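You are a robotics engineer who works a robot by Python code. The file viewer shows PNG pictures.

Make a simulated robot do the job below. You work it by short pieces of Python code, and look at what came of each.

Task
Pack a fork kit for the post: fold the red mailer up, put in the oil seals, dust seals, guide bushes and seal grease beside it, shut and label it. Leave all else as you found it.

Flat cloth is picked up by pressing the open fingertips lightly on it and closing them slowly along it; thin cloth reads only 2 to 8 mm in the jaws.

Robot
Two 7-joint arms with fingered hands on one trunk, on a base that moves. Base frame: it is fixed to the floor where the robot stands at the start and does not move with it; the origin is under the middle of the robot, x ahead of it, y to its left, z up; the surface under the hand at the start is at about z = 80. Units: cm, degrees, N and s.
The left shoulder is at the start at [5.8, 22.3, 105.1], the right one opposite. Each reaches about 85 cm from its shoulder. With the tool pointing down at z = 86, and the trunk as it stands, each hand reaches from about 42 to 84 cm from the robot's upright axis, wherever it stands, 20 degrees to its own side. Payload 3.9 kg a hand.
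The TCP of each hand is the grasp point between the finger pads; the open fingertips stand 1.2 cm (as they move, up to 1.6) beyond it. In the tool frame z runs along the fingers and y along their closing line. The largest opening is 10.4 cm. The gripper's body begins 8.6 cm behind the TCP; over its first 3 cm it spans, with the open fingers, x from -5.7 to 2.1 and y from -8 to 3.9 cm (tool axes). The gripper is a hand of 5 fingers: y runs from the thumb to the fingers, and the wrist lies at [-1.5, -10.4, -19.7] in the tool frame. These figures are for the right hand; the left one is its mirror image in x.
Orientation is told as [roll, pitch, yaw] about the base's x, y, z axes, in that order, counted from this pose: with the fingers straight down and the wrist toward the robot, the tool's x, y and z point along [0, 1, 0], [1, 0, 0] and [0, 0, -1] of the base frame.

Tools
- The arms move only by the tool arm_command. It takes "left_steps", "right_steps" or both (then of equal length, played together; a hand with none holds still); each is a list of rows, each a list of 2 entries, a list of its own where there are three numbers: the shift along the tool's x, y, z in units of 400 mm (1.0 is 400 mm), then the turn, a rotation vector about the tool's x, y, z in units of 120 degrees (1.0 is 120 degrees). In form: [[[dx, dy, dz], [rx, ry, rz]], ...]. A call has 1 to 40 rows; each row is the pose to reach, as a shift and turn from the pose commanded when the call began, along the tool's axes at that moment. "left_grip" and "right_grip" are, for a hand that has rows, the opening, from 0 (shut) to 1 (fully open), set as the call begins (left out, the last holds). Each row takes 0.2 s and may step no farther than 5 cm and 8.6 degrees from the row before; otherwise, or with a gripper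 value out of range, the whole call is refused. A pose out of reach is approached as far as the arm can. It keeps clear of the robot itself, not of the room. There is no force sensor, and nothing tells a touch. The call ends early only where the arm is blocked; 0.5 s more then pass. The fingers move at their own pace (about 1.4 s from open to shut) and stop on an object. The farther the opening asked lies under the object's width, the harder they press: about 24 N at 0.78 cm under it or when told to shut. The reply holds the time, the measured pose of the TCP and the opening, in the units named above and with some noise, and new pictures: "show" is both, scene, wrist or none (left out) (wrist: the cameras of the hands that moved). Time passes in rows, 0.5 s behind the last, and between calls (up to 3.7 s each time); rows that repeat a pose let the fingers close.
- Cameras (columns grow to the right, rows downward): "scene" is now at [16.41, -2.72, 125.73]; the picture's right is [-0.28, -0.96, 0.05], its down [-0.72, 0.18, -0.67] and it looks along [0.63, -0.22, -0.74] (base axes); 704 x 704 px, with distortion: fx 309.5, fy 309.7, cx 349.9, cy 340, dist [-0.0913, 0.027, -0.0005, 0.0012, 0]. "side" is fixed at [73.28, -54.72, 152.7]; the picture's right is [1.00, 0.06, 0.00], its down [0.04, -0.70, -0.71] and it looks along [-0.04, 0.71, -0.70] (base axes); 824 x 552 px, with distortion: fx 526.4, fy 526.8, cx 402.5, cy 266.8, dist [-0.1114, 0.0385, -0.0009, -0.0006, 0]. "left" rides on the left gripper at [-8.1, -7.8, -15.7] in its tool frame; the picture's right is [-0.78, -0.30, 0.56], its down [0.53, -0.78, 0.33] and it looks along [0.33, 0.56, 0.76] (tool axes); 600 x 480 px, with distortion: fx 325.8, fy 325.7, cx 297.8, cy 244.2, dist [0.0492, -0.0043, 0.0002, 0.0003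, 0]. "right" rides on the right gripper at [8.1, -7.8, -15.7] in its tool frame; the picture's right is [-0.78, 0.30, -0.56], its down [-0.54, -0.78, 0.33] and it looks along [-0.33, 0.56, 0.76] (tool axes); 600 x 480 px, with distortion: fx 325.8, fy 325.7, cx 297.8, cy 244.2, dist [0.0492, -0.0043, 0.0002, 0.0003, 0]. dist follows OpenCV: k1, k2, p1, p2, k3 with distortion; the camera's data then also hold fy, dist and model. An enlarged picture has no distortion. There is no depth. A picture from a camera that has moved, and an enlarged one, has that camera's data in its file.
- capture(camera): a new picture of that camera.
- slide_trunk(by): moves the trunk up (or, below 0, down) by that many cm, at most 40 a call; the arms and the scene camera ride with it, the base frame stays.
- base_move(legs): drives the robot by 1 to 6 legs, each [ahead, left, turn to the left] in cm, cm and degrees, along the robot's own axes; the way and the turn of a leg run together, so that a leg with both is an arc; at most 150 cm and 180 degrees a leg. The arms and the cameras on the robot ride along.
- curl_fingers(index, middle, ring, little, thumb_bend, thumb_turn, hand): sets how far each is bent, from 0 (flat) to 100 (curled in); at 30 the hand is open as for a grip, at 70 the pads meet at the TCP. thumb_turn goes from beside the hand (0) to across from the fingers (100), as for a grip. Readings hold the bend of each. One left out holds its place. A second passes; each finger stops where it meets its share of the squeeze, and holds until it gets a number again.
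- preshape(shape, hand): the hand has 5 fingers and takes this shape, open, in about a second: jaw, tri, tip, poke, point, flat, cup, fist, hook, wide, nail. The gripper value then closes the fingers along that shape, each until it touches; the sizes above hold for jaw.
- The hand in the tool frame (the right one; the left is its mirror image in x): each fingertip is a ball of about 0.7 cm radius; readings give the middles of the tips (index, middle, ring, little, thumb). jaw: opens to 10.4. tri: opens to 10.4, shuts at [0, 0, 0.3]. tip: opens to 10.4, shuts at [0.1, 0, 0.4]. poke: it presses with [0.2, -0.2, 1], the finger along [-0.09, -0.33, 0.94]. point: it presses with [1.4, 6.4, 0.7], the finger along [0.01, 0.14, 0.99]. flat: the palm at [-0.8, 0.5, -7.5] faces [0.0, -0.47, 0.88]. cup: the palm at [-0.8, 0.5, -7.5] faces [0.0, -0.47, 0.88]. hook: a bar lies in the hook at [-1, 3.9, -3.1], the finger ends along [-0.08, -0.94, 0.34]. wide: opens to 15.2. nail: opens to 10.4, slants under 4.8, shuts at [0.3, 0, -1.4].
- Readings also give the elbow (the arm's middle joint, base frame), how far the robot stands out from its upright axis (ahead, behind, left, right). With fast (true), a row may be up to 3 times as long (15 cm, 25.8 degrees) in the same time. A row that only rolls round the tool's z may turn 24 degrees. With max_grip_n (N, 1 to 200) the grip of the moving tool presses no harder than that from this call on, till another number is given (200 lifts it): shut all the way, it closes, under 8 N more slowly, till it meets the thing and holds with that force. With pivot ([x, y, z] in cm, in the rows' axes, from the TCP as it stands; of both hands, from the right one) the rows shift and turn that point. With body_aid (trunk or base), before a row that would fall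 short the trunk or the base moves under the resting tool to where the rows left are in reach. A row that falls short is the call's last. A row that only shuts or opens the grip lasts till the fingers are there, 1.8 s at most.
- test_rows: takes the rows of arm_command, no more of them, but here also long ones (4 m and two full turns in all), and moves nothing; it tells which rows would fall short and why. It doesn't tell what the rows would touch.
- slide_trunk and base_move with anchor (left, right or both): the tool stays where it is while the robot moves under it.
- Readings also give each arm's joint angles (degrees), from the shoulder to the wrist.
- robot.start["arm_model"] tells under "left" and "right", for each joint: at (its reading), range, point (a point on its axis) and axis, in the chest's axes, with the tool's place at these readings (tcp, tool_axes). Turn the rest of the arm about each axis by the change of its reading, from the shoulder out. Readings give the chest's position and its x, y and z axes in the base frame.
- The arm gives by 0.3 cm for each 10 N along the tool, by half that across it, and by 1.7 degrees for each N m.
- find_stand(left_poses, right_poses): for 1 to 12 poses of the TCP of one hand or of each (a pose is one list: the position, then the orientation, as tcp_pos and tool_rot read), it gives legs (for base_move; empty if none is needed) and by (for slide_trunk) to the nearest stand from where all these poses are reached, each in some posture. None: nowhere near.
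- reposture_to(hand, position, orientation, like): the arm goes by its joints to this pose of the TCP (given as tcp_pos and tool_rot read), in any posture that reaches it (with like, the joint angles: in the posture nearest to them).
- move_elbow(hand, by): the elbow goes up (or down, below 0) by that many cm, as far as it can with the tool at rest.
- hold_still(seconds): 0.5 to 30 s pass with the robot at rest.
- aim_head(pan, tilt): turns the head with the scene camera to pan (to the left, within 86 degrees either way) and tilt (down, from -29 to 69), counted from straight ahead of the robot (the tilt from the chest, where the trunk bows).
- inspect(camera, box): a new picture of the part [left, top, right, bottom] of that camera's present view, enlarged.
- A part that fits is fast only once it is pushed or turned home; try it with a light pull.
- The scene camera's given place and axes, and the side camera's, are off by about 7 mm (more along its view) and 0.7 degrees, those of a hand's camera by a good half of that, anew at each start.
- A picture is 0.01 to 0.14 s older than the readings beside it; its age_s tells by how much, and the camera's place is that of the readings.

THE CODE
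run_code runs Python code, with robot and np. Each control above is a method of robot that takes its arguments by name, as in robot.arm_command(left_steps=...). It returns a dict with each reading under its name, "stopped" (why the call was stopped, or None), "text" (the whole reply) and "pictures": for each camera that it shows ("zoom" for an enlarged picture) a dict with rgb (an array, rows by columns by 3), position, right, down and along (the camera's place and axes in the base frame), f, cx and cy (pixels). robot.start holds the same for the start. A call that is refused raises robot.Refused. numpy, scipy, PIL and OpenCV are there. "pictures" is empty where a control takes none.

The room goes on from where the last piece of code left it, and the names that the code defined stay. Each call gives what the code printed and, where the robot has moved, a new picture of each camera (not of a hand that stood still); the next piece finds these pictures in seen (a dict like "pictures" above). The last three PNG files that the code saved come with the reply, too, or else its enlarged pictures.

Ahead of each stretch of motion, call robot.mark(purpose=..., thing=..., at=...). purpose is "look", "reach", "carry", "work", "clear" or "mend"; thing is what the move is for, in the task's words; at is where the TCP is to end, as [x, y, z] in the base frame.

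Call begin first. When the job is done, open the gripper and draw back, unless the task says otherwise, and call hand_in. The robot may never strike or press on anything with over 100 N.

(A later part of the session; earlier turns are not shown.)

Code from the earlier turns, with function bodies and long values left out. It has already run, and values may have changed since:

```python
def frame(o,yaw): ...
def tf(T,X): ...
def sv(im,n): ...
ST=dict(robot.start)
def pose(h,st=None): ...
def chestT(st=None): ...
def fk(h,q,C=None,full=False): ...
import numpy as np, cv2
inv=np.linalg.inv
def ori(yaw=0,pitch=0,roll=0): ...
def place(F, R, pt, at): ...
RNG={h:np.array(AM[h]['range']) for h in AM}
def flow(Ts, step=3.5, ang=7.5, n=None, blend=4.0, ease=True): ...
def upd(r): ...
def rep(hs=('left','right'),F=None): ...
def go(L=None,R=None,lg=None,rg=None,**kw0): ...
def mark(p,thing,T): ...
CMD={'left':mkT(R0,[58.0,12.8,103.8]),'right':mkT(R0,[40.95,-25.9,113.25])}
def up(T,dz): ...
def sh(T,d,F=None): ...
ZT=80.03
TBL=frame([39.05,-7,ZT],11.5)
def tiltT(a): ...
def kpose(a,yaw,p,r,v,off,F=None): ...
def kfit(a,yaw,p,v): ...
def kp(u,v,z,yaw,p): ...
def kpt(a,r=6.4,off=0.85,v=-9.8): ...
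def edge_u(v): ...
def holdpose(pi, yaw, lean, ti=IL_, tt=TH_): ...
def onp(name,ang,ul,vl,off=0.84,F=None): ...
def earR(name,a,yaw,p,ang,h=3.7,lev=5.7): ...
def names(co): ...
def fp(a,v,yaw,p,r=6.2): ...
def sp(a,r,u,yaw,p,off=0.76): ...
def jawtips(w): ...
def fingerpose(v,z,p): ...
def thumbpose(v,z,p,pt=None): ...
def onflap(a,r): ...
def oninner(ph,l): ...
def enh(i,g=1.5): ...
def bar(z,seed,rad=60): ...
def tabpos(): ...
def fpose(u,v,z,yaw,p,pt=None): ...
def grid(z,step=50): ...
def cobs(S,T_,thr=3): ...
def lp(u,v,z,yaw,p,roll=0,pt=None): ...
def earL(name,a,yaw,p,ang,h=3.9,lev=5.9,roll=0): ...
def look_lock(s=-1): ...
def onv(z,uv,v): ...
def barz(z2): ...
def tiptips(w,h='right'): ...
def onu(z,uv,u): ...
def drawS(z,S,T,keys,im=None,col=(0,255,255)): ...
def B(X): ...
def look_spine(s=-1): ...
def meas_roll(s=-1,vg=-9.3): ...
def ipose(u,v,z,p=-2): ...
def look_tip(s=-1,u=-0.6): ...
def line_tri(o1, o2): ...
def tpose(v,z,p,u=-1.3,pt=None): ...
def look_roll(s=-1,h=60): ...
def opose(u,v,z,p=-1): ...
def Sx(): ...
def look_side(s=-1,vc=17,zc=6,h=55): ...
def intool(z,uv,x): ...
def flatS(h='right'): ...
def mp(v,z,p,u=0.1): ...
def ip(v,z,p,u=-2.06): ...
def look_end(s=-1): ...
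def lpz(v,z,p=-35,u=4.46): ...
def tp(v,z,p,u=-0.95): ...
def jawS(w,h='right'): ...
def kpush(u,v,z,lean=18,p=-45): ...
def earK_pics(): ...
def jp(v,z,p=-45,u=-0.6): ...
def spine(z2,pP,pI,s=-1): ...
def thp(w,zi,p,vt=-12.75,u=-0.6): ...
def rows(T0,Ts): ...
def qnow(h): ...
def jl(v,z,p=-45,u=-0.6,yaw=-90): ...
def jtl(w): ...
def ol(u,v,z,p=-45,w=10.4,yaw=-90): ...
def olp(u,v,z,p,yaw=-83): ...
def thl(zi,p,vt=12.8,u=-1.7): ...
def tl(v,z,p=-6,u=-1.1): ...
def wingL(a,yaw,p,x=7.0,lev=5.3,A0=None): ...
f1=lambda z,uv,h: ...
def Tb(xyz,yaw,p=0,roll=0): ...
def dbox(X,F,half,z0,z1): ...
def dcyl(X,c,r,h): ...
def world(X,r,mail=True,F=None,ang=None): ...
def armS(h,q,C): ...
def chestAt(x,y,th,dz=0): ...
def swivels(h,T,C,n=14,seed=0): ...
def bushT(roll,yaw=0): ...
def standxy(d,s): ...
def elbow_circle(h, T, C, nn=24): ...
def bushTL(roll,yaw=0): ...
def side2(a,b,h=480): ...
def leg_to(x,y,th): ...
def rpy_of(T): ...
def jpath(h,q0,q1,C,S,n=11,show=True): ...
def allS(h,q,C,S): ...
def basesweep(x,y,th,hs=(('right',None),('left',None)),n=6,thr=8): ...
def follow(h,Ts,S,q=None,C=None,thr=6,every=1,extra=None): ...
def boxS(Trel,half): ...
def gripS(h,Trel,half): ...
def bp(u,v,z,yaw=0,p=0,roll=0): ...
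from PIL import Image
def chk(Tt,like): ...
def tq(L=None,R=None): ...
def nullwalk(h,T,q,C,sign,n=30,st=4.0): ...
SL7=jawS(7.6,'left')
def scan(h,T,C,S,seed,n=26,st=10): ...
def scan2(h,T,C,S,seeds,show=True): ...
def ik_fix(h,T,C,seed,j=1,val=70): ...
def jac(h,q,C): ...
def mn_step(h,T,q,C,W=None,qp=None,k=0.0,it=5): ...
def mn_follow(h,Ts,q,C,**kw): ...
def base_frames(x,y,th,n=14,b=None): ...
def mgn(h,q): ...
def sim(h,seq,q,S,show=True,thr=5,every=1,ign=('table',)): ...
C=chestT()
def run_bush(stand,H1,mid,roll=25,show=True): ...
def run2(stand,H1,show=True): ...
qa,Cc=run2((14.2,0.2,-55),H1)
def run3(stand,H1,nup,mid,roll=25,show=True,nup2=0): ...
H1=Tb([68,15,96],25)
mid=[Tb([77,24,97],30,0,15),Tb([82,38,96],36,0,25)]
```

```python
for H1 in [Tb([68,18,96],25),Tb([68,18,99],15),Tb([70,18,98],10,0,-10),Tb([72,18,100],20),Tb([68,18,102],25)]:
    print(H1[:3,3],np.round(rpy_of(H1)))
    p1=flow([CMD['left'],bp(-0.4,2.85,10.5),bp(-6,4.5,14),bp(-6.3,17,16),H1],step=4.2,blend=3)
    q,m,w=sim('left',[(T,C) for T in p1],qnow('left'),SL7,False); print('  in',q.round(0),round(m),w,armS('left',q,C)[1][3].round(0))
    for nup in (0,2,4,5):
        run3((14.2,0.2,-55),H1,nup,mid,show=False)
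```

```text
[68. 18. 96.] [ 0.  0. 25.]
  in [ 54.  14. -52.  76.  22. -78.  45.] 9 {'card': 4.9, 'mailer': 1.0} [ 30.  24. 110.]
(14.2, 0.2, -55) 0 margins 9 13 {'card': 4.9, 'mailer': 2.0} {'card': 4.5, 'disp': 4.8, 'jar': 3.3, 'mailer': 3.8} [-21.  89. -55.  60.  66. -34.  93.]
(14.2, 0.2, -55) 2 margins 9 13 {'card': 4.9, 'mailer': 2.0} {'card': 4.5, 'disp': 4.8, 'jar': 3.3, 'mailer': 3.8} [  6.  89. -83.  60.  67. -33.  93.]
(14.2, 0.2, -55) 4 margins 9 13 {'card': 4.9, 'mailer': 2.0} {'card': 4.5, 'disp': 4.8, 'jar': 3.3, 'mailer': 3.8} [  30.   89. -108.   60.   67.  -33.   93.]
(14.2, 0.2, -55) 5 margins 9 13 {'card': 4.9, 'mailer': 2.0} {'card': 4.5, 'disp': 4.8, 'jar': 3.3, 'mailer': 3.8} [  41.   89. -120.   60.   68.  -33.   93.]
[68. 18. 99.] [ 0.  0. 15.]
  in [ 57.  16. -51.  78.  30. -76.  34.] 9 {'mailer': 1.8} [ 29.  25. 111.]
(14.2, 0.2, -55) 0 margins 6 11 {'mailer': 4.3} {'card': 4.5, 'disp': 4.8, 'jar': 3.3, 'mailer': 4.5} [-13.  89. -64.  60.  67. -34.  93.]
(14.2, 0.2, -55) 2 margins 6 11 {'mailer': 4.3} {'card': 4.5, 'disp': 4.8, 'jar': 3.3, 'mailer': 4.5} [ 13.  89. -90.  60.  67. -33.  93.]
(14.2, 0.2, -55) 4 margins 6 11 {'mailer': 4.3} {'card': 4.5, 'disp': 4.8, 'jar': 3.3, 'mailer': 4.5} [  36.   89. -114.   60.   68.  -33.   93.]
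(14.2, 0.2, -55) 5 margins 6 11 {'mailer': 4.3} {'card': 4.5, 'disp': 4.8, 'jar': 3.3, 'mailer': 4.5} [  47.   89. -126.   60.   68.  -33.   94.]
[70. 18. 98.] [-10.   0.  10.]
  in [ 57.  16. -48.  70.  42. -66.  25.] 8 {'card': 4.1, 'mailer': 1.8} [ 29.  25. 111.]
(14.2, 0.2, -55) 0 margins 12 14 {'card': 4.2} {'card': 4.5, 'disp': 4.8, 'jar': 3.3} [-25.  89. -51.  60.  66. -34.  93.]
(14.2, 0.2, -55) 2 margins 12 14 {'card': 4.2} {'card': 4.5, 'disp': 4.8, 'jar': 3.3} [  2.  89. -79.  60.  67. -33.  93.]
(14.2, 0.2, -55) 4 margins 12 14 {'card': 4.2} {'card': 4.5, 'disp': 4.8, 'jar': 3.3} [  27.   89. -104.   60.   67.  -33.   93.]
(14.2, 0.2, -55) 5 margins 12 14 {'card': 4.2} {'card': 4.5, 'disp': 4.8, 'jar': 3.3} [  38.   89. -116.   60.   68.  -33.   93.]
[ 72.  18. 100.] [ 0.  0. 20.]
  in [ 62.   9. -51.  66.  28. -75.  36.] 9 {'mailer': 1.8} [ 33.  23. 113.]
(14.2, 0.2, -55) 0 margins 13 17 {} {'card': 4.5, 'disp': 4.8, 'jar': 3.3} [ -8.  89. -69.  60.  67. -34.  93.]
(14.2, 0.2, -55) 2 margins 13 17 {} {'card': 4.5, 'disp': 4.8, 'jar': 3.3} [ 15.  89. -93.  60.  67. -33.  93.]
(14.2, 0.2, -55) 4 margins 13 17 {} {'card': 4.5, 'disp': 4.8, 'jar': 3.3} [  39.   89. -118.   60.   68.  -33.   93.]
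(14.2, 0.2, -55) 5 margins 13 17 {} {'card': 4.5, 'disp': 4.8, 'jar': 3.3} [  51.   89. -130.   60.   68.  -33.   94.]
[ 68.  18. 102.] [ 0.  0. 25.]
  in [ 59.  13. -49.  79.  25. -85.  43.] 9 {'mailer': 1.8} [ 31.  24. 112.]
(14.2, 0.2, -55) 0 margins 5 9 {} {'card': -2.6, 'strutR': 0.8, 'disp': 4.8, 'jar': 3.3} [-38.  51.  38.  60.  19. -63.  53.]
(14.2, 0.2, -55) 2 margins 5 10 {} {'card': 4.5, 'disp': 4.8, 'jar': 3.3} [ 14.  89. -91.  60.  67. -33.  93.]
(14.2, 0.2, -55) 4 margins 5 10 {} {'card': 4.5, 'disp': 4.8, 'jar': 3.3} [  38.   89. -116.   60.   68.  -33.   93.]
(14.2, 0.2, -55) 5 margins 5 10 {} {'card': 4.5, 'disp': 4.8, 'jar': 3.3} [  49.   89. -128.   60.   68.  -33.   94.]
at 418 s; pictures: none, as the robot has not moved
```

```python
print({k:v for k,v in ST.items() if k not in ('pictures','text')}.keys())
for k,v in ST.items():
    if 'stand' in k or 'robot' in k or 'out' in k: print(k,v)
H1=Tb([72,18,100],20)
p1=flow([CMD['left'],bp(-0.3,2.85,10.5,-1.5),bp(-6,4.5,14),bp(-6.5,17,16),H1],step=4.0,blend=3)
q,m,w=sim('left',[(T,C) for T in p1],qnow('left'),SL7,True)
basesweep(14.2,0.2,-55,hs=(('right',None),),n=7,thr=12)
Fs,F0=base_frames(14.2,0.2,-55)
print([tf(inv(TBL),F[:3,3]).round(1)[:2] for F in Fs[::2]]); print(leg_to(14.2,0.2,-55))
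print(tq(p1))
```

```text
dict_keys(['stopped', 'clock', 'left_tcp_pos', 'left_tool_rot', 'left_opening', 'left_shape', 'left_bend', 'left_fingertips', 'left_joint angles', 'left_elbow', 'right_tcp_pos', 'right_tool_rot', 'right_opening', 'right_shape', 'right_bend', 'right_fingertips', 'right_joint angles', 'right_elbow', 'trunk travel left (down, up)', 'robot x, y, heading', 'stands out', 'chest position', 'chest axes', 'head pan, tilt', 'arm_model', "left joints allow a turn about the tool's z of", "right joints allow a turn about the tool's z of"])
robot x, y, heading [16.21, -13.53, 24.9]
stands out [43.7, 30.4, 30.8, 55.8]
left joints allow a turn about the tool's z of [190.0, -40.0]
right joints allow a turn about the tool's z of [50.0, -230.0]
[53. -5. 85.] [ 33.   8. -73. 102.   1. -87.  64.] 0.0 elb [ 23.  17. 100.] {'mailer': 1.7}
[52. -5. 89.] [ 35.   8. -71. 106.   3. -93.  63.] 0.0 elb [ 24.  17. 101.] {'mailer': 1.8}
[50. -5. 92.] [  35.    8.  -71.  114.    3. -100.   63.] 0.0 elb [ 24.  18. 101.] {'mailer': 1.7}
[47. -4. 94.] [  34.   10.  -71.  122.    3. -106.   64.] 0.0 elb [ 23.  18. 101.] {'mailer': 2.4}
[45. -1. 95.] [  33.   16.  -68.  127.    5. -106.   63.] 0.0 elb [ 21.  21. 101.] {'mailer': 2.1}
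[44.  2. 95.] [  33.   22.  -65.  132.    8. -105.   62.] 0.0 elb [ 19.  24. 102.] {'mailer': 3.1}
[44.  6. 96.] [  32.   29.  -60.  135.   13. -102.   60.] 0.0 elb [ 17.  27. 103.] {}
[46.  8. 96.] [ 35.  30. -57. 130.  17. -99.  58.] 0.0 elb [ 18.  28. 104.] {}
[50. 10. 97.] [ 38.  28. -55. 124.  20. -96.  55.] 0.0 elb [ 19.  28. 105.] {}
[53. 11. 97.] [ 41.  26. -54. 117.  22. -94.  53.] 0.0 elb [ 21.  27. 106.] {}
[57. 12. 98.] [ 45.  24. -53. 109.  23. -91.  50.] 0.0 elb [ 23.  27. 107.] {}
[60. 13. 98.] [ 48.  21. -52. 101.  24. -88.  47.] 0.0 elb [ 25.  26. 108.] {}
[64. 15. 99.] [ 52.  18. -52.  92.  25. -85.  44.] 0.0 elb [ 27.  26. 109.] {'mailer': 3.9}
[67. 16. 99.] [ 56.  15. -51.  82.  26. -81.  41.] 0.0 elb [ 30.  25. 110.] {'mailer': 3.7}
[ 70.  17. 100.] [ 60.  11. -51.  71.  27. -77.  38.] 0.0 elb [ 32.  23. 112.] {}
[ 72.  18. 100.] [ 62.   9. -51.  66.  28. -75.  36.] 0.0 elb [ 33.  23. 113.] {}
0.0 right [ 16. -14.] tcp [ 62. -34.  98.] elbow [ 32. -59. 107.] {'mailer': 9.4}
0.2 right [ 15. -12.] tcp [ 54. -42.  98.] elbow [ 20. -60. 107.] {}
0.3 right [13. -9.] tcp [ 45. -48.  98.] elbow [  7. -57. 107.] {}
0.5 right [13. -7.] tcp [ 35. -52.  98.] elbow [ -4. -52. 107.] {}
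0.7 right [13. -5.] tcp [ 23. -53.  98.] elbow [-14. -45. 107.] {}
0.8 right [13. -2.] tcp [ 12. -52.  98.] elbow [-22. -35. 107.] {}
1.0 right [14.  0.] tcp [  2. -48.  98.] elbow [-28. -24. 107.] {}
[array([-24.3,  -1. ]), array([-25.2,   1. ]), array([-25.7,   3.1]), array([-25.8,   5.2]), array([-25.5,   7.3]), array([-24.7,   9.4]), array([-23.6,  11.2])]
[-6.0, 13.8, -79.9]
every row is in reach
at 418 s; pictures: scene, side
```

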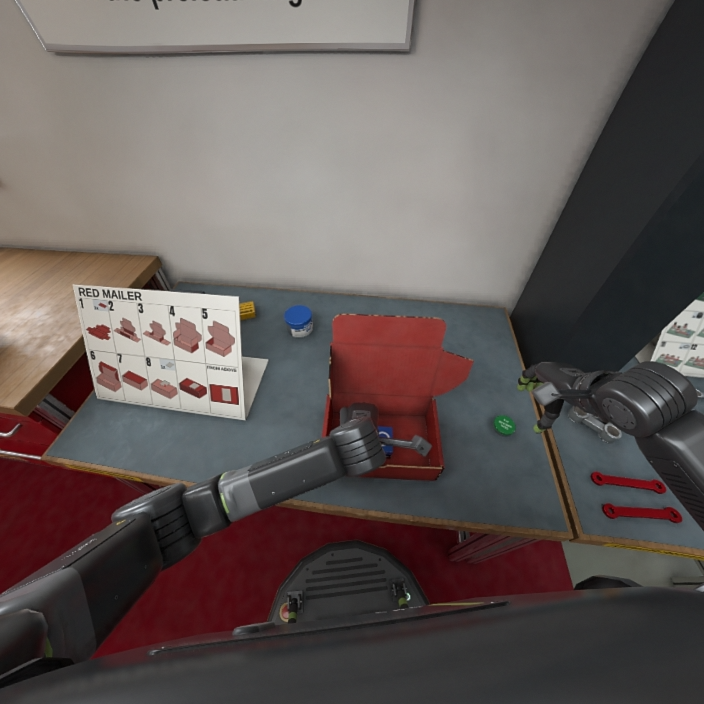

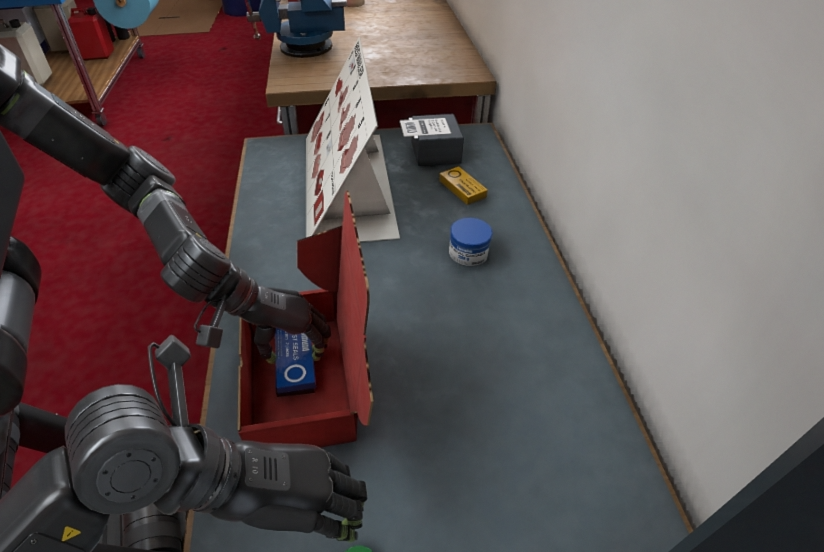

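```python
mark('clear','dust seals',bp(-6,4.5,14))
p1=flow([CMD['left'],bp(-0.3,2.85,10.5,-1.5),bp(-6,4.5,14),bp(-6.5,17,16),H1],step=4.0,blend=3)
c0=CMD['left']
r=go([up(c0,-0.08),c0]+p1[:4],None,lg=0.72)
mark('reach','guide bushes',bushTL(25))
r=go(p1[4:],None)
rep(('left',))
```

```text
left tcp [72.33 17.79 99.86] box [24.81 19.5  19.83] rpy [0.  0.2 4.5] dev [ 0.26 -0.29 -0.14] 0.2 deg open 7.58 jaw
   q [61.2, 8.6, -50.3, 65.4, 26.9, -74.8, 35.8] tips(box) [[29.21, 19.22, 19.46], [29.23, 20.99, 19.45], [29.07, 22.55, 19.84], [29.06, 24.08, 21.23], [20.26, 19.12, 19.54]]
at 425 s; pictures: scene, left, side
```

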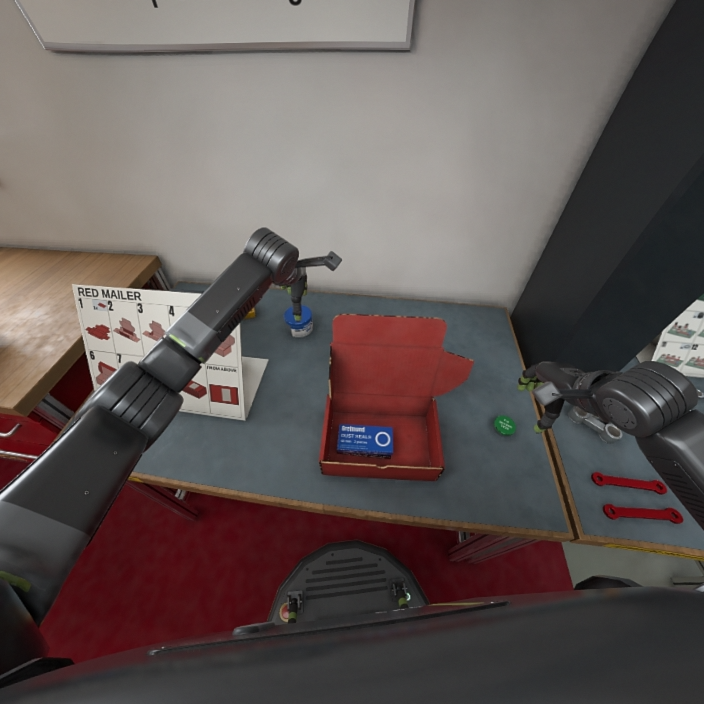

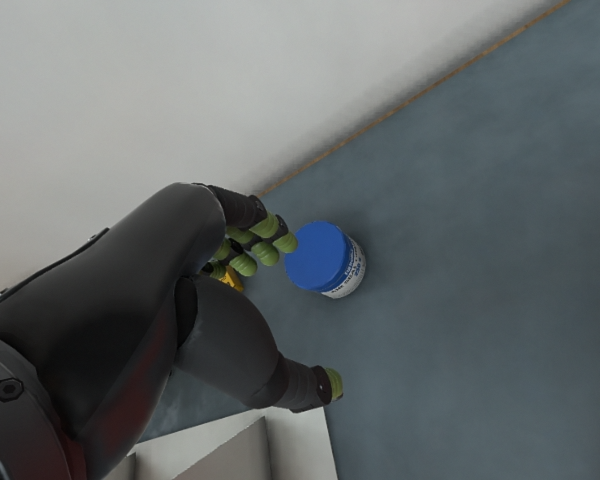

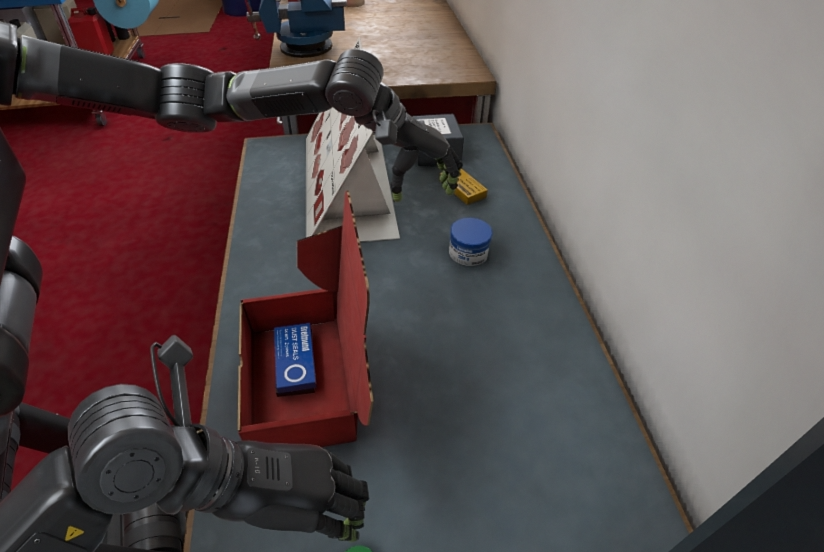

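```python
C=chestT()
Fs,F0=base_frames(14.2,0.2,-55); Cr=inv(F0)@C
q,m,w=sim('left',[(pose('left'),F@Cr) for F in Fs],qnow('left'),SL7,True,every=2,thr=9)
mark('reach','guide bushes',bushTL(25))
r=robot.base_move(legs=[leg_to(14.2,0.2,-55)],anchor='left'); upd(r); print(r['stopped'])
CMD['left']=pose('left'); CMD['right']=pose('right'); rep()
print(ST['robot x, y, heading'],ST['left_elbow'],ST['chest position'])
```

```text
[ 72.  18. 100.] [ 60.  14. -48.  70.  26. -78.  39.] 0.0 elb [ 34.  24. 112.] {'card': 8.4, 'mailer': 6.7}
[ 72.  18. 100.] [ 55.  26. -44.  81.  26. -82.  45.] 0.0 elb [ 36.  28. 111.] {'card': 8.4, 'mailer': 6.7}
[ 72.  18. 100.] [ 48.  39. -38.  91.  27. -87.  51.] 0.0 elb [ 37.  31. 111.] {'card': 8.4, 'mailer': 6.7}
[ 72.  18. 100.] [ 38.  52. -31. 101.  30. -89.  59.] 0.0 elb [ 40.  35. 112.] {'card': 8.4, 'mailer': 6.7}
[ 72.  18. 100.] [ 21.  68. -21. 110.  36. -87.  71.] 0.0 elb [ 43.  38. 116.] {'card': 8.4, 'mailer': 6.7}
[ 72.  18. 100.] [  9. 101. -33. 119.  48. -66. 101.] 0.0 elb [ 48.  39. 133.] {'card': 8.4, 'mailer': 6.7}
[ 72.  18. 100.] [ 12. 119. -54. 126.  45. -52. 122.] 0.0 elb [ 52.  33. 142.] {'card': 8.4, 'mailer': 6.7}
[ 72.  18. 100.] [ 15. 125. -65. 130.  40. -48. 129.] 0.0 elb [ 54.  31. 144.] {'card': 8.4, 'mailer': 6.7}
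None
left tcp [ 72.41  17.41 100.08] box [24.78 19.11 20.05] rpy [-0.1  0.2  3.9] dev [0. 0. 0.] 0.0 deg open 7.58 jaw
   q [22.0, 67.6, -22.4, 110.3, 35.7, -86.6, 71.8] tips(box) [[29.18, 18.79, 19.69], [29.22, 20.55, 19.67], [29.08, 22.12, 20.06], [29.08, 23.65, 21.45], [20.23, 18.78, 19.76]]
right tcp [ 25.62 -53.38  98.04] box [-39.32 -36.49  18.01] rpy [  0.2  -0.2 -51.6] dev [0. 0. 0.] 0.0 deg open 7.49 jaw
   q [-21.0, 50.0, 19.8, 135.1, 38.0, -79.6, 32.5] tips(box) [[-36.21, -39.46, 17.59], [-37.49, -40.64, 17.61], [-38.79, -41.73, 17.95], [-39.89, -42.57, 19.29], [-42.08, -33.0, 17.69]]
[13.03, -4.95, -26.3] [42.86, 38.46, 115.98] [10.07, -3.76, 127.76]
at 432 s; pictures: scene, right, left, side
```

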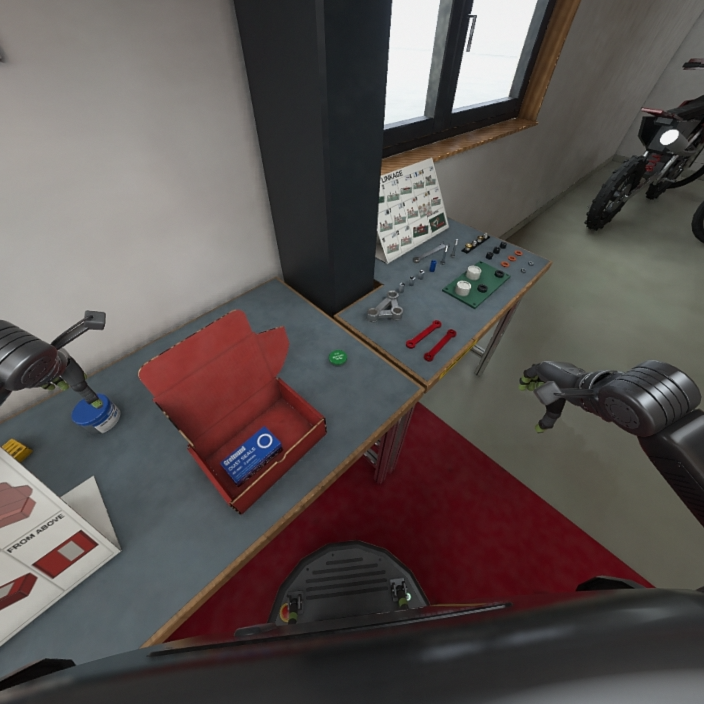

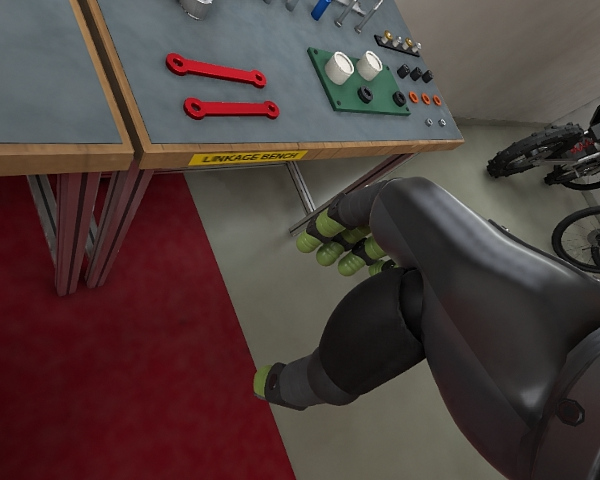

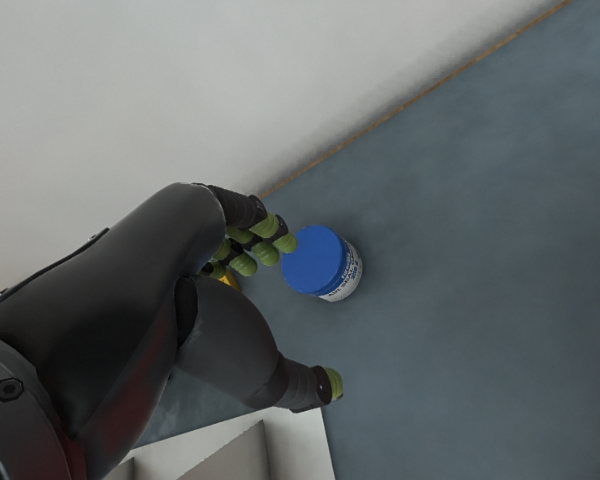

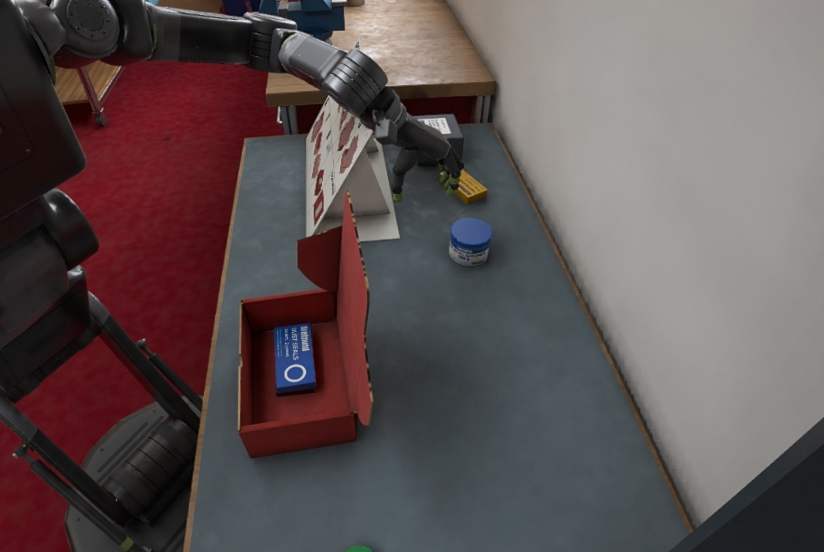

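```python
print(r['text'][:700])
C=chestT(); print(C.round(2))
print(fk('left',qnow('left'),C)[:3,3].round(2),pose('left')[:3,3].round(2))
```

```text
clock: 432.2
left_tcp_pos: [72.41, 17.41, 100.08]
left_tool_rot: [-0.1, 0.2, 19.5]
left_opening: 7.58
left_shape: jaw
left_bend: [41.0, 41.0, 42.0, 41.0, 41.0, 99.0]
left_fingertips: [[-0.62, 4.37, 0.35], [1.14, 4.53, 0.36], [2.71, 4.49, -0.03], [4.24, 4.59, -1.42], [-0.02, -4.56, 0.31]]
left_joint angles: [22.0, 67.6, -22.4, 110.3, 35.7, -86.6, 71.8]
left_elbow: [42.86, 38.46, 115.98]
right_tcp_pos: [25.62, -53.38, 98.04]
right_tool_rot: [0.2, -0.2, -36.0]
right_opening: 7.49
right_shape: jaw
right_bend: [42.0, 42.0, 42.0, 42.0, 41.0, 99.0]
right_fingertips: [[0.59, 4.26, 0.44], [-1.14, 4.39, 0.41], [-2.84, 4.44, 0.07], [-4.22, 4.42, -1.28], [0.01, -4.45, 0.3]]
right_joint angles: [-21.0, 5
[[  0.9    0.44  -0.    10.07]
 [ -0.44   0.9    0.    -3.76]
 [  0.     0.     1.   127.76]
 [  0.     0.     0.     1.  ]]
[72.32 17.52 99.79] [ 72.41  17.41 100.08]
at 432 s; pictures: none, as the robot has not moved
```

```python
print(r['text'][700:])
b=ST['robot x, y, heading']; Cr=inv(frame([b[0],b[1],0],b[2]))@C
Hn=pose('left')
for q,e,el in nullwalk('left',Hn,qnow('left'),C,1,8,10): print(q.round(0),el.round(0))
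```

```text
0.0, 19.8, 135.1, 38.0, -79.6, 32.5]
right_elbow: [-12.66, -46.21, 107.48]
trunk travel left (down, up): [-38.8, 0.4]
robot x, y, heading: [13.03, -4.95, -26.3]
stands out: [48.8, 30.4, 60.0, 55.7]
chest position: [10.07, -3.76, 127.76]
chest axes: [[0.897, -0.442, 0.0001], [0.442, 0.897, 0.0], [0.0, 0.0, 1.0]]
head pan, tilt: [-6.1, 47.9]
cut short: leg 1
[ 27.  71. -29. 110.  38. -85.  74.] [ 43.  39. 118.]
[ 32.  73. -37. 110.  40. -83.  77.] [ 43.  39. 119.]
[ 38.  75. -44. 110.  41. -81.  79.] [ 44.  39. 120.]
[ 44.  76. -51. 110.  42. -80.  81.] [ 44.  40. 122.]
[ 50.  77. -59. 110.  43. -78.  82.] [ 44.  40. 122.]
[ 57.  78. -66. 110.  44. -77.  83.] [ 44.  40. 123.]
[ 63.  78. -74. 110.  45. -76.  84.] [ 44.  40. 124.]
[ 70.  79. -81. 110.  45. -75.  85.] [ 45.  40. 125.]
at 432 s; pictures: none, as the robot has not moved
```

```python
def run4(stand,H2,nup,roll=25,show=False):
    q=qnow('left'); Hn=pose('left')
    if nup: q=nullwalk('left',Hn,q,C,1,nup,10)[-1][0]
    w1=None
    if H2 is not None:
        p1=flow([Hn,H2],step=4.2)
        q,m1,w1=sim('left',[(T,C) for T in p1],q,SL7,show,every=2)
        if show: print('--')
    else: H2=Hn
    Fs,F0=base_frames(*stand,n=14); Cr=inv(F0)@C
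    mx=0;qq=q.copy()
    for F in Fs:
        q2_,e=mn_step('left',H2,qq,F@Cr); mx=max(mx,np.abs(q2_-qq).max()); qq=q2_
    q,m2,w2=sim('left',[(H2,F@Cr) for F in Fs],q,SL7,show,every=3)
    G=bushTL(roll)
    mids=[T for T in mid if T[1,3]>H2[1,3]+5]
    p2=flow([H2]+mids+[up(G,9),G],step=4.2,blend=4)
    if show: print('--')
    qb=q.copy()
    q,m3,w3=sim('left',[(T,Fs[-1]@Cr) for T in p2],q,SL7,show,every=2)
    print(stand,nup,'maxdq/deg',round(mx/abs(stand[2]-ST['robot x, y, heading'][2])*14,1),'margins',round(m2),round(m3),w1,w2,w3,qb.round(0),q.round(0))
for H2 in [None,Tb([78,28,100],30,0,15),Tb([81,37,100],34,0,22)]:
    print(None if H2 is None else H2[:3,3])
    for nup in (0,3,5):
        for stand in [(14.2,0.2,-55),(15,1,-48)]:
            run4(stand,H2,nup)
```

```text
None
(14.2, 0.2, -55) 0 maxdq/deg 5.6 margins 14 18 None {} {'card': 4.5, 'disp': 4.8, 'jar': 3.3} [ 12. 125. -62. 130.  41. -47. 130.] [ -7.  89. -69.  60.  66. -34.  93.]
(15, 1, -48) 0 maxdq/deg 4.8 margins 16 19 None {} {'card': 3.1, 'disp': 4.8, 'jar': 3.3} [  6. 117. -45. 128.  46. -57. 122.] [ -8.  85. -47.  62.  54. -48.  86.]
(14.2, 0.2, -55) 3 maxdq/deg 1.9 margins 14 18 None {} {'card': 4.5, 'disp': 4.8, 'jar': 3.3} [ 29. 121. -70. 130.  43. -55. 120.] [ 13.  89. -89.  60.  67. -34.  93.]
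(15, 1, -48) 3 maxdq/deg 1.8 margins 16 19 None {} {'card': 3.5, 'disp': 4.8, 'jar': 3.3} [ 27. 110. -58. 128.  46. -65. 113.] [ 13.  86. -72.  62.  56. -46.  87.]
(14.2, 0.2, -55) 5 maxdq/deg 1.6 margins 14 18 None {} {'card': 4.5, 'disp': 4.8, 'jar': 3.3} [ 42. 119. -78. 130.  44. -60. 114.] [  27.   89. -104.   60.   67.  -34.   93.]
(15, 1, -48) 5 maxdq/deg 1.4 margins 16 19 None {} {'card': 3.7, 'disp': 4.8, 'jar': 3.3} [ 42. 108. -69. 128.  45. -70. 109.] [ 27.  86. -87.  62.  57. -45.  88.]
[ 78.  28. 100.]
(14.2, 0.2, -55) 0 maxdq/deg 3.8 margins 22 27 {} {} {'card': 4.5, 'disp': 4.8, 'jar': 3.3} [ 11. 122. -63. 110.  62. -52. 106.] [  3.  89. -79.  60.  67. -34.  93.]
(15, 1, -48) 0 maxdq/deg 3.7 margins 22 35 {} {} {'card': 3.3, 'disp': 4.8, 'jar': 3.3} [  8. 113. -46. 109.  60. -64. 101.] [ -0.  85. -57.  62.  55. -47.  86.]
(14.2, 0.2, -55) 3 maxdq/deg 2.0 margins 26 30 {} {} {'card': 4.5, 'disp': 4.8, 'jar': 3.3} [ 29. 118. -71. 110.  58. -61.  99.] [ 19.  89. -96.  60.  67. -34.  93.]
(15, 1, -48) 3 maxdq/deg 1.9 margins 26 39 {} {} {'card': 3.6, 'disp': 4.8, 'jar': 3.3} [ 29. 108. -59. 109.  56. -73.  95.] [ 18.  86. -77.  62.  57. -46.  88.]
(14.2, 0.2, -55) 5 maxdq/deg 1.7 margins 29 32 {} {} {'card': 4.5, 'disp': 4.8, 'jar': 3.3} [ 43. 116. -78. 110.  56. -67.  95.] [  33.   89. -110.   60.   67.  -34.   93.]
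(15, 1, -48) 5 maxdq/deg 1.6 margins 28 39 {} {} {'card': 3.8, 'disp': 4.8, 'jar': 3.3} [ 44. 105. -70. 109.  53. -77.  92.] [ 30.  86. -91.  62.  58. -45.  88.]
[ 81.  37. 100.]
(14.2, 0.2, -55) 0 maxdq/deg 3.4 margins 27 30 {} {} {'card': 4.5, 'disp': 4.8, 'jar': 3.3} [  9. 119. -69.  94.  70. -48.  91.] [  6.  89. -83.  60.  67. -34.  93.]
(15, 1, -48) 0 maxdq/deg 3.4 margins 26 36 {} {} {'card': 3.4, 'disp': 4.8, 'jar': 3.3} [  8. 112. -52.  94.  65. -61.  87.] [  4.  86. -62.  62.  55. -47.  87.]
(14.2, 0.2, -55) 3 maxdq/deg 2.0 margins 30 32 {} {} {'card': 4.5, 'disp': 4.8, 'jar': 3.3} [ 27. 116. -76.  94.  65. -57.  86.] [ 22.  89. -99.  60.  67. -34.  93.]
(15, 1, -48) 3 maxdq/deg 2.1 margins 30 40 {} {} {'card': 3.6, 'disp': 4.8, 'jar': 3.3} [ 28. 108. -63.  94.  60. -69.  83.] [ 20.  86. -80.  62.  57. -46.  88.]
(14.2, 0.2, -55) 5 maxdq/deg 1.7 margins 32 33 {} {} {'card': 4.5, 'disp': 4.8, 'jar': 3.3} [ 42. 115. -82.  94.  61. -63.  83.] [  35.   89. -113.   60.   67.  -34.   93.]
(15, 1, -48) 5 maxdq/deg 1.7 margins 32 42 {} {} {'card': 3.8, 'disp': 4.8, 'jar': 3.3} [ 43. 106. -72.  94.  56. -73.  80.] [ 33.  86. -94.  62.  58. -45.  89.]
at 432 s; pictures: none, as the robot has not moved
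```

```python
H2=Tb([80,35,100],33,0,20)
p=flow([CMD['left'],Tb([77,24,100],26,0,9),H2],step=4.0,blend=4)
q,m,w=sim('left',[(T,C) for T in p],qnow('left'),SL7,True,thr=8)
print(tq(p))
if m>10 and min(list(w.values())+[9])>3:
    mark('reach','guide bushes',bushTL(25))
    r=go(p,None); rep(('left',)); print(ST['left_elbow'])
    for q,e,el in nullwalk('left',pose('left'),qnow('left'),chestT(),1,7,10): print(q.round(0),el.round(1))
```

```text
[ 74.  19. 100.] [ 25.  67. -24. 106.  35. -89.  69.] 0.0 elb [ 43.  38. 116.] {}
[ 76.  22. 100.] [ 29.  66. -25.  99.  33. -90.  64.] 0.0 elb [ 44.  37. 116.] {}
[ 77.  26. 100.] [ 32.  65. -27.  92.  32. -91.  60.] 0.0 elb [ 45.  37. 116.] {}
[ 79.  30. 100.] [ 35.  65. -28.  86.  30. -91.  56.] 0.0 elb [ 45.  37. 116.] {'card': 7.7}
[ 80.  33. 100.] [ 38.  65. -30.  79.  28. -90.  51.] 0.0 elb [ 46.  36. 117.] {'card': 7.5}
[ 80.  35. 100.] [ 39.  64. -30.  75.  27. -89.  49.] 0.0 elb [ 46.  36. 117.] {'card': 7.6}
every row is in reach
left tcp [ 79.92  34.99 100.25] box [36.74 34.02 20.22] rpy [19.7  0.1 17.3] dev [-0.08  0.01  0.25] 0.3 deg open 7.58 jaw
   q [37.9, 64.3, -28.7, 75.6, 26.7, -89.4, 49.1] tips(box) [[41.05, 34.88, 19.67], [40.71, 36.51, 20.26], [40.28, 37.78, 21.15], [40.09, 38.74, 22.98], [32.36, 32.75, 19.93]]
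[46.05, 35.83, 116.31]
[ 42.  67. -36.  76.  31. -89.  52.] [ 46.2  36.8 118. ]
[ 46.  69. -44.  76.  34. -87.  54.] [ 46.3  37.1 119.3]
[ 51.  70. -51.  76.  37. -86.  56.] [ 46.4  37.4 120.5]
[ 56.  72. -59.  76.  39. -84.  58.] [ 46.6  37.6 121.5]
[ 62.  73. -67.  76.  41. -83.  60.] [ 46.7  37.6 122.5]
[ 67.  73. -75.  76.  44. -82.  61.] [ 46.8  37.7 123.4]
[ 73.  73. -82.  76.  46. -80.  62.] [ 47.   37.7 124.3]
at 434 s; pictures: scene, left, side
```

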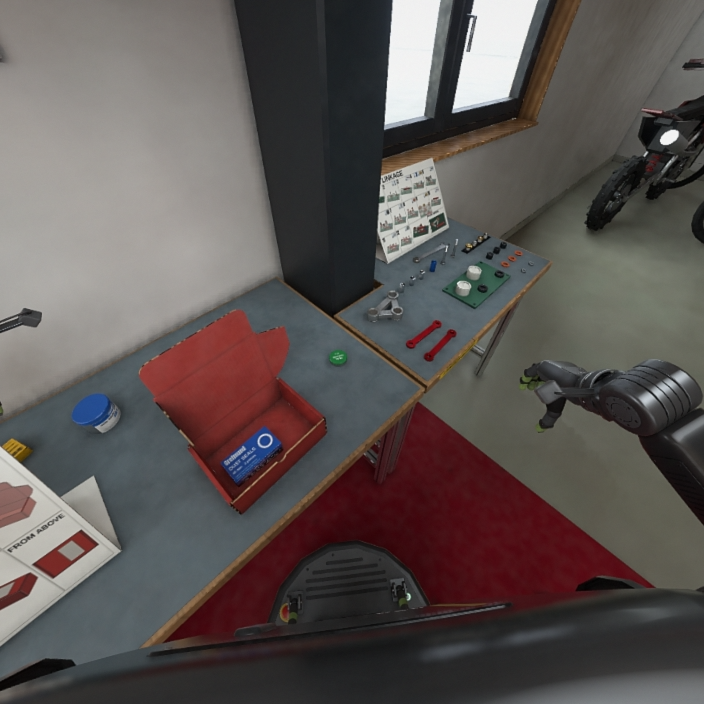

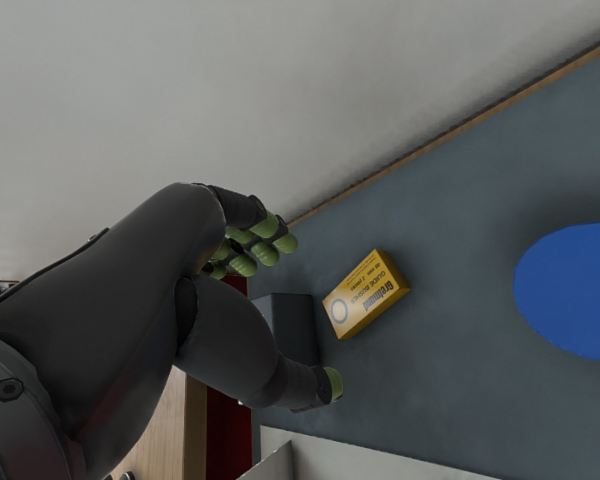

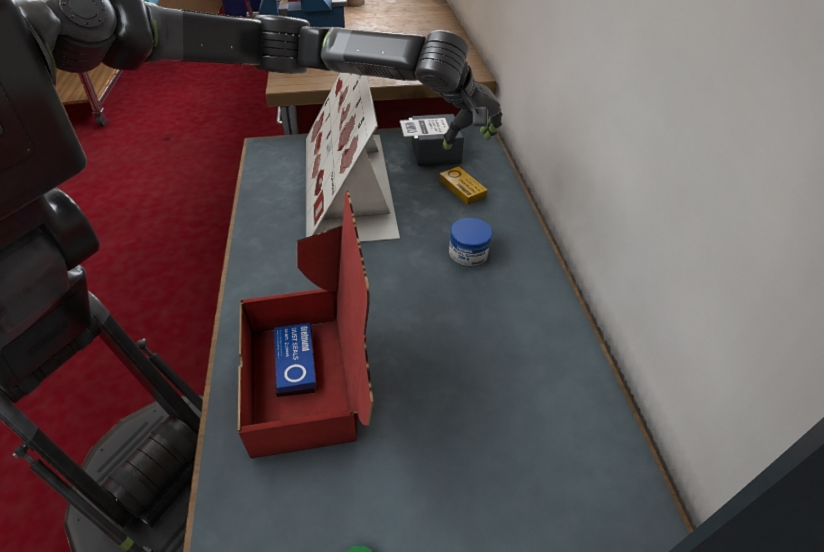

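```python
pl=seen['left']
sv(enh(pl['rgb'][230:360,300:430]) if False else np.array(Image.fromarray(pl['rgb'][230:360,300:430]).resize((910,910),Image.BICUBIC)),'a')
C=chestT()
q5=nullwalk('left',pose('left'),qnow('left'),C,1,4,10)[-1][0]
Fs,F0=base_frames(14.4,0.3,-53); Cr=inv(F0)@C
q,m,w=sim('left',[(pose('left'),F@Cr) for F in Fs],q5,SL7,True,every=2,thr=9)
G=bushTL(25)
p2=flow([pose('left'),up(G,9),G],step=4.2,blend=4)
q,m,w=sim('left',[(T,Fs[-1]@Cr) for T in p2],q,SL7,True,thr=6)
print(leg_to(14.4,0.3,-53))
```

```text
[ 80.  35. 100.] [ 55.  75. -59.  78.  41. -84.  60.] 0.0 elb [ 47.  38. 122.] {}
[ 80.  35. 100.] [ 51.  81. -59.  82.  44. -83.  64.] 0.0 elb [ 48.  39. 124.] {}
[ 80.  35. 100.] [ 48.  88. -61.  86.  48. -81.  68.] 0.0 elb [ 48.  40. 126.] {}
[ 80.  35. 100.] [ 45.  95. -63.  89.  51. -78.  72.] 0.0 elb [ 49.  40. 128.] {}
[ 80.  35. 100.] [ 43. 101. -67.  93.  54. -74.  77.] 0.0 elb [ 50.  40. 131.] {}
[ 80.  35. 100.] [ 42. 107. -71.  96.  57. -71.  81.] 0.0 elb [ 51.  39. 133.] {}
[ 80.  35. 100.] [ 42. 112. -76.  99.  58. -67.  84.] 0.0 elb [ 52.  38. 135.] {}
[ 80.  35. 100.] [ 42. 115. -79. 100.  59. -65.  86.] 0.0 elb [ 53.  38. 136.] {}
[80. 37. 99.] [ 41. 114. -82.  97.  59. -63.  86.] 0.0 elb [ 53.  38. 136.] {}
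[80. 40. 96.] [ 40. 112. -87.  92.  58. -58.  86.] 0.0 elb [ 54.  37. 135.] {}
[81. 43. 94.] [ 39. 109. -91.  85.  59. -53.  86.] 0.0 elb [ 55.  37. 134.] {}
[81. 46. 91.] [ 38. 104. -96.  78.  61. -48.  86.] 0.0 elb [ 56.  36. 132.] {}
[81. 47. 87.] [  37.   99. -101.   71.   62.  -43.   88.] 0.0 elb [ 58.  35. 129.] {'disp': 5.6}
[81. 47. 83.] [  35.   92. -105.   65.   63.  -39.   91.] 0.0 elb [ 59.  33. 126.] {'card': 4.7, 'disp': 4.8, 'jar': 5.1}
[81. 47. 82.] [  34.   89. -107.   62.   64.  -37.   93.] 0.0 elb [ 59.  32. 125.] {'card': 4.4, 'disp': 4.8, 'jar': 3.3}
[-2.3, 5.0, -26.7]
at 434 s; pictures: a.png
```

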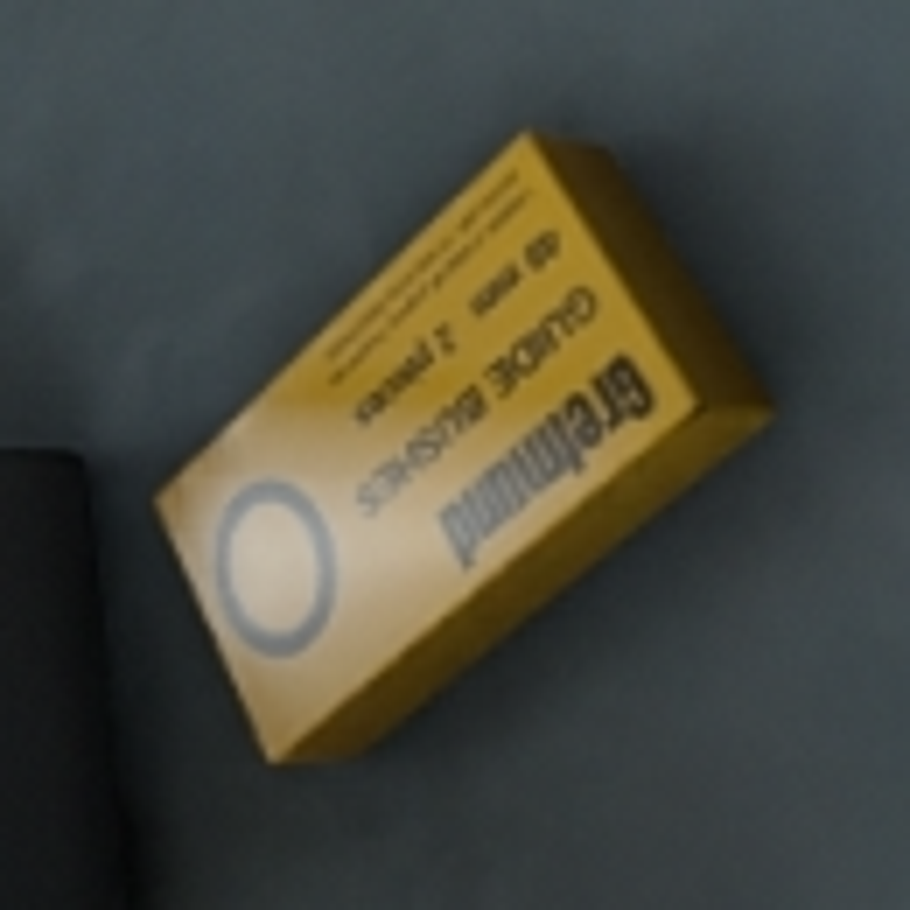

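```python
cs=[(527,130),(698,404),(273,765),(153,498)]
W=np.array([f1(pl,(300+(x+0.5)/7-0.5,230+(y+0.5)/7-0.5),ZT+2.05) for x,y in cs])
print(W.round(2),W.mean(0).round(2),[round(float(np.linalg.norm(W[i]-W[(i+1)%4])),2) for i in range(4)])
d=(W[0]+W[3]-W[1]-W[2]); l=(W[2]+W[3]-W[0]-W[1]); print(np.degrees(np.arctan2(d[1],d[0])),np.degrees(np.arctan2(l[1],l[0]))-90)
print('bottom',f1(pl,(300+775/7,230+413/7),ZT).round(2))
mark('reach','guide bushes',bushTL(25))
r=robot.move_elbow(hand='left',by=5); upd(r); print(r['stopped'],ST['left_elbow'],qnow('left'))
r=robot.base_move(legs=[leg_to(14.4,0.3,-53)],anchor='left'); upd(r); print(r['stopped'],r['text'][-30:])
CMD['left']=pose('left'); CMD['right']=pose('right'); rep(('left',))
print(ST['robot x, y, heading'],ST['left_elbow'],ST['chest position'])
```

```text
[[86.4  44.4  82.08]
 [81.88 41.12 82.08]
 [75.41 49.99 82.08]
 [79.97 53.39 82.08]] [80.92 47.22 82.08] [5.58, 10.98, 5.68, 11.06]
36.35256507895301 35.86911100937979
bottom [81.81 41.1  80.03]
None [47.03, 36.92, 121.93] [ 57.2  71.5 -61.1  75.3  39.5 -83.   58.5]
None ]
head pan, tilt: [-6.1, 47.9]
left tcp [80.41 34.8  99.95] box [37.16 33.71 19.92] rpy [19.9  0.  16.9] dev [0. 0. 0.] 0.0 deg open 7.58 jaw
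   q [42.5, 114.0, -79.8, 98.9, 58.3, -65.1, 85.5] tips(box) [[41.48, 34.53, 19.38], [41.15, 36.17, 19.97], [40.72, 37.44, 20.87], [40.54, 38.39, 22.7], [32.78, 32.47, 19.62]]
[14.73, 0.45, -53.2] [52.72, 37.15, 135.93] [12.48, 2.84, 127.53]
at 440 s; pictures: scene, right, left, side
```

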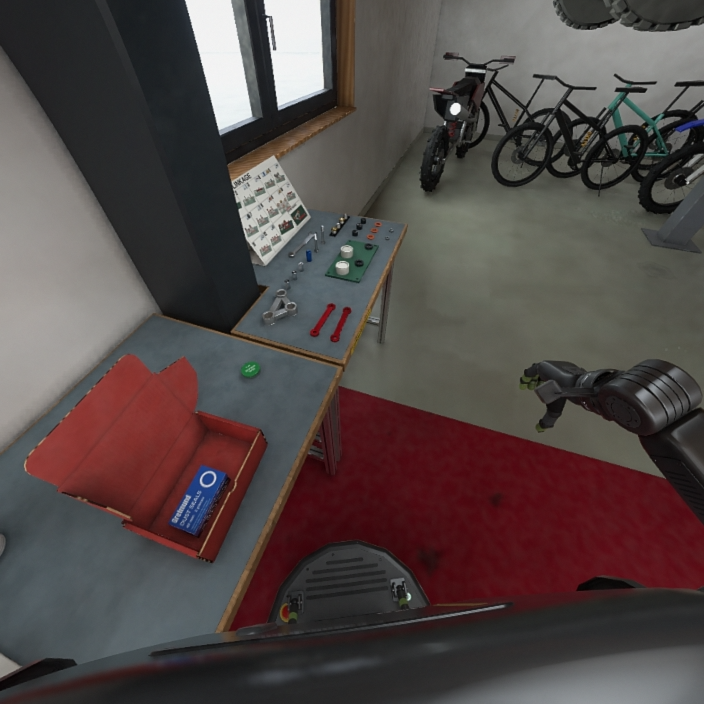

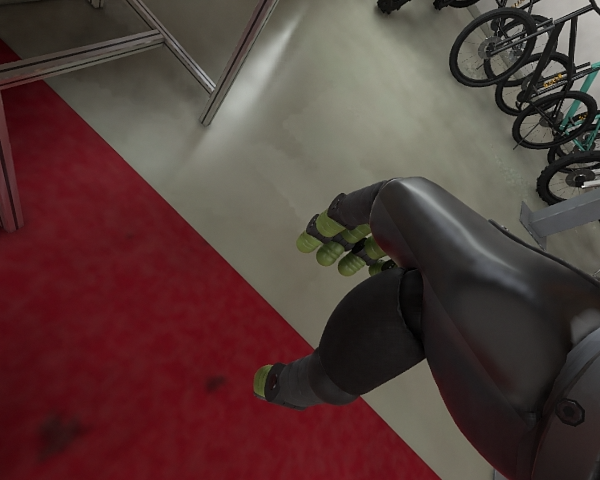

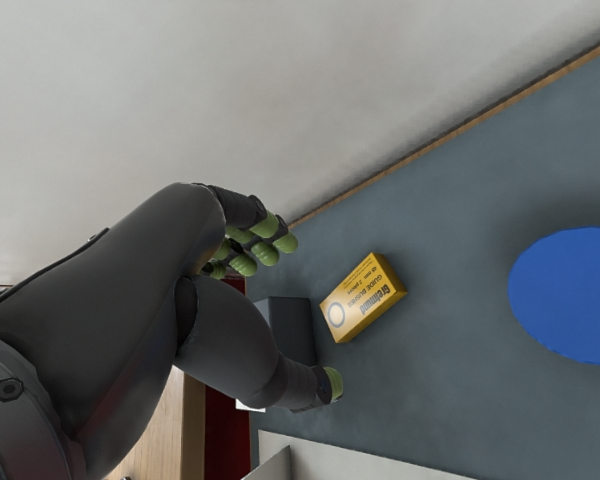

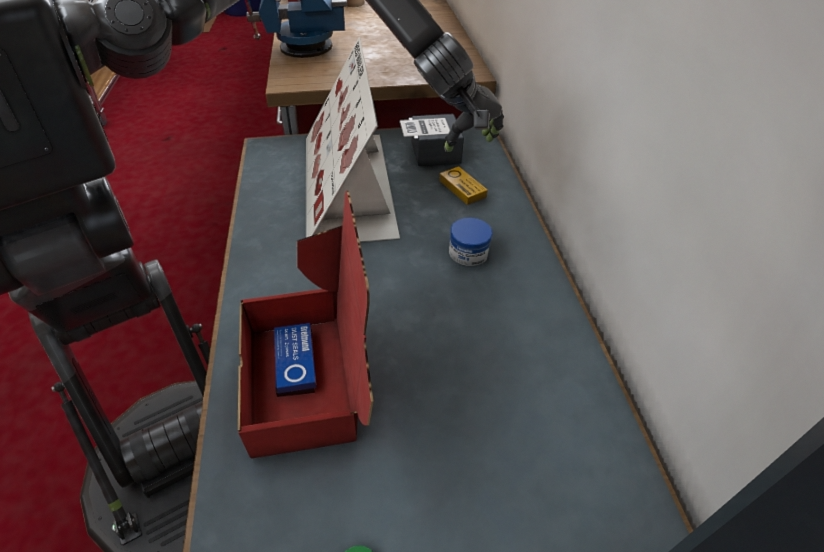

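```python
BUSH=np.array([80.85,47.22,ZT]); BUSHH=36.2
C=chestT()
def bushG(roll,z=1.45,dv=-0.3): return place(frame(BUSH,BUSHH),ori(0,0,roll),np.zeros(3),[0,dv,z])
for roll in (15,20,25):
    G=bushG(roll)
    p2=flow([CMD['left'],sh(up(G,8),[0,0,0]),G],step=4.0,blend=4)
    q,m,w=sim('left',[(T,C) for T in p2],qnow('left'),SL7,False,thr=6,ign=())
    print(roll,q.round(0),round(m),w,tq(p2))
    print(np.array([tf(inv(frame(BUSH,BUSHH)),tf(G,np.array(t))) for t in ST['left_fingertips']]).round(2).tolist())
```

```text
15 [  40.   93. -116.   65.   59.  -25.  104.] 31 {'card': 3.6, 'disp': 4.5, 'jar': 5.9, 'table': 0.2} every row is in reach
[[4.37, -0.81, 0.95], [4.53, 0.89, 1.4], [4.49, 2.31, 2.18], [4.59, 3.43, 3.92], [-4.56, -0.24, 1.15]]
20 [  37.   91. -112.   64.   62.  -31.   98.] 34 {'card': 4.0, 'disp': 4.7, 'jar': 4.5, 'table': 0.2} every row is in reach
[[4.37, -0.76, 0.91], [4.53, 0.89, 1.5], [4.49, 2.24, 2.41], [4.59, 3.2, 4.23], [-4.56, -0.21, 1.15]]
25 [  35.   89. -107.   62.   64.  -37.   92.] 34 {'card': 4.5, 'disp': 5.0, 'jar': 3.2, 'table': 0.2} every row is in reach
[[4.37, -0.71, 0.87], [4.53, 0.89, 1.61], [4.49, 2.14, 2.62], [4.59, 2.94, 4.53], [-4.56, -0.19, 1.16]]
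at 440 s; pictures: scene, side
```

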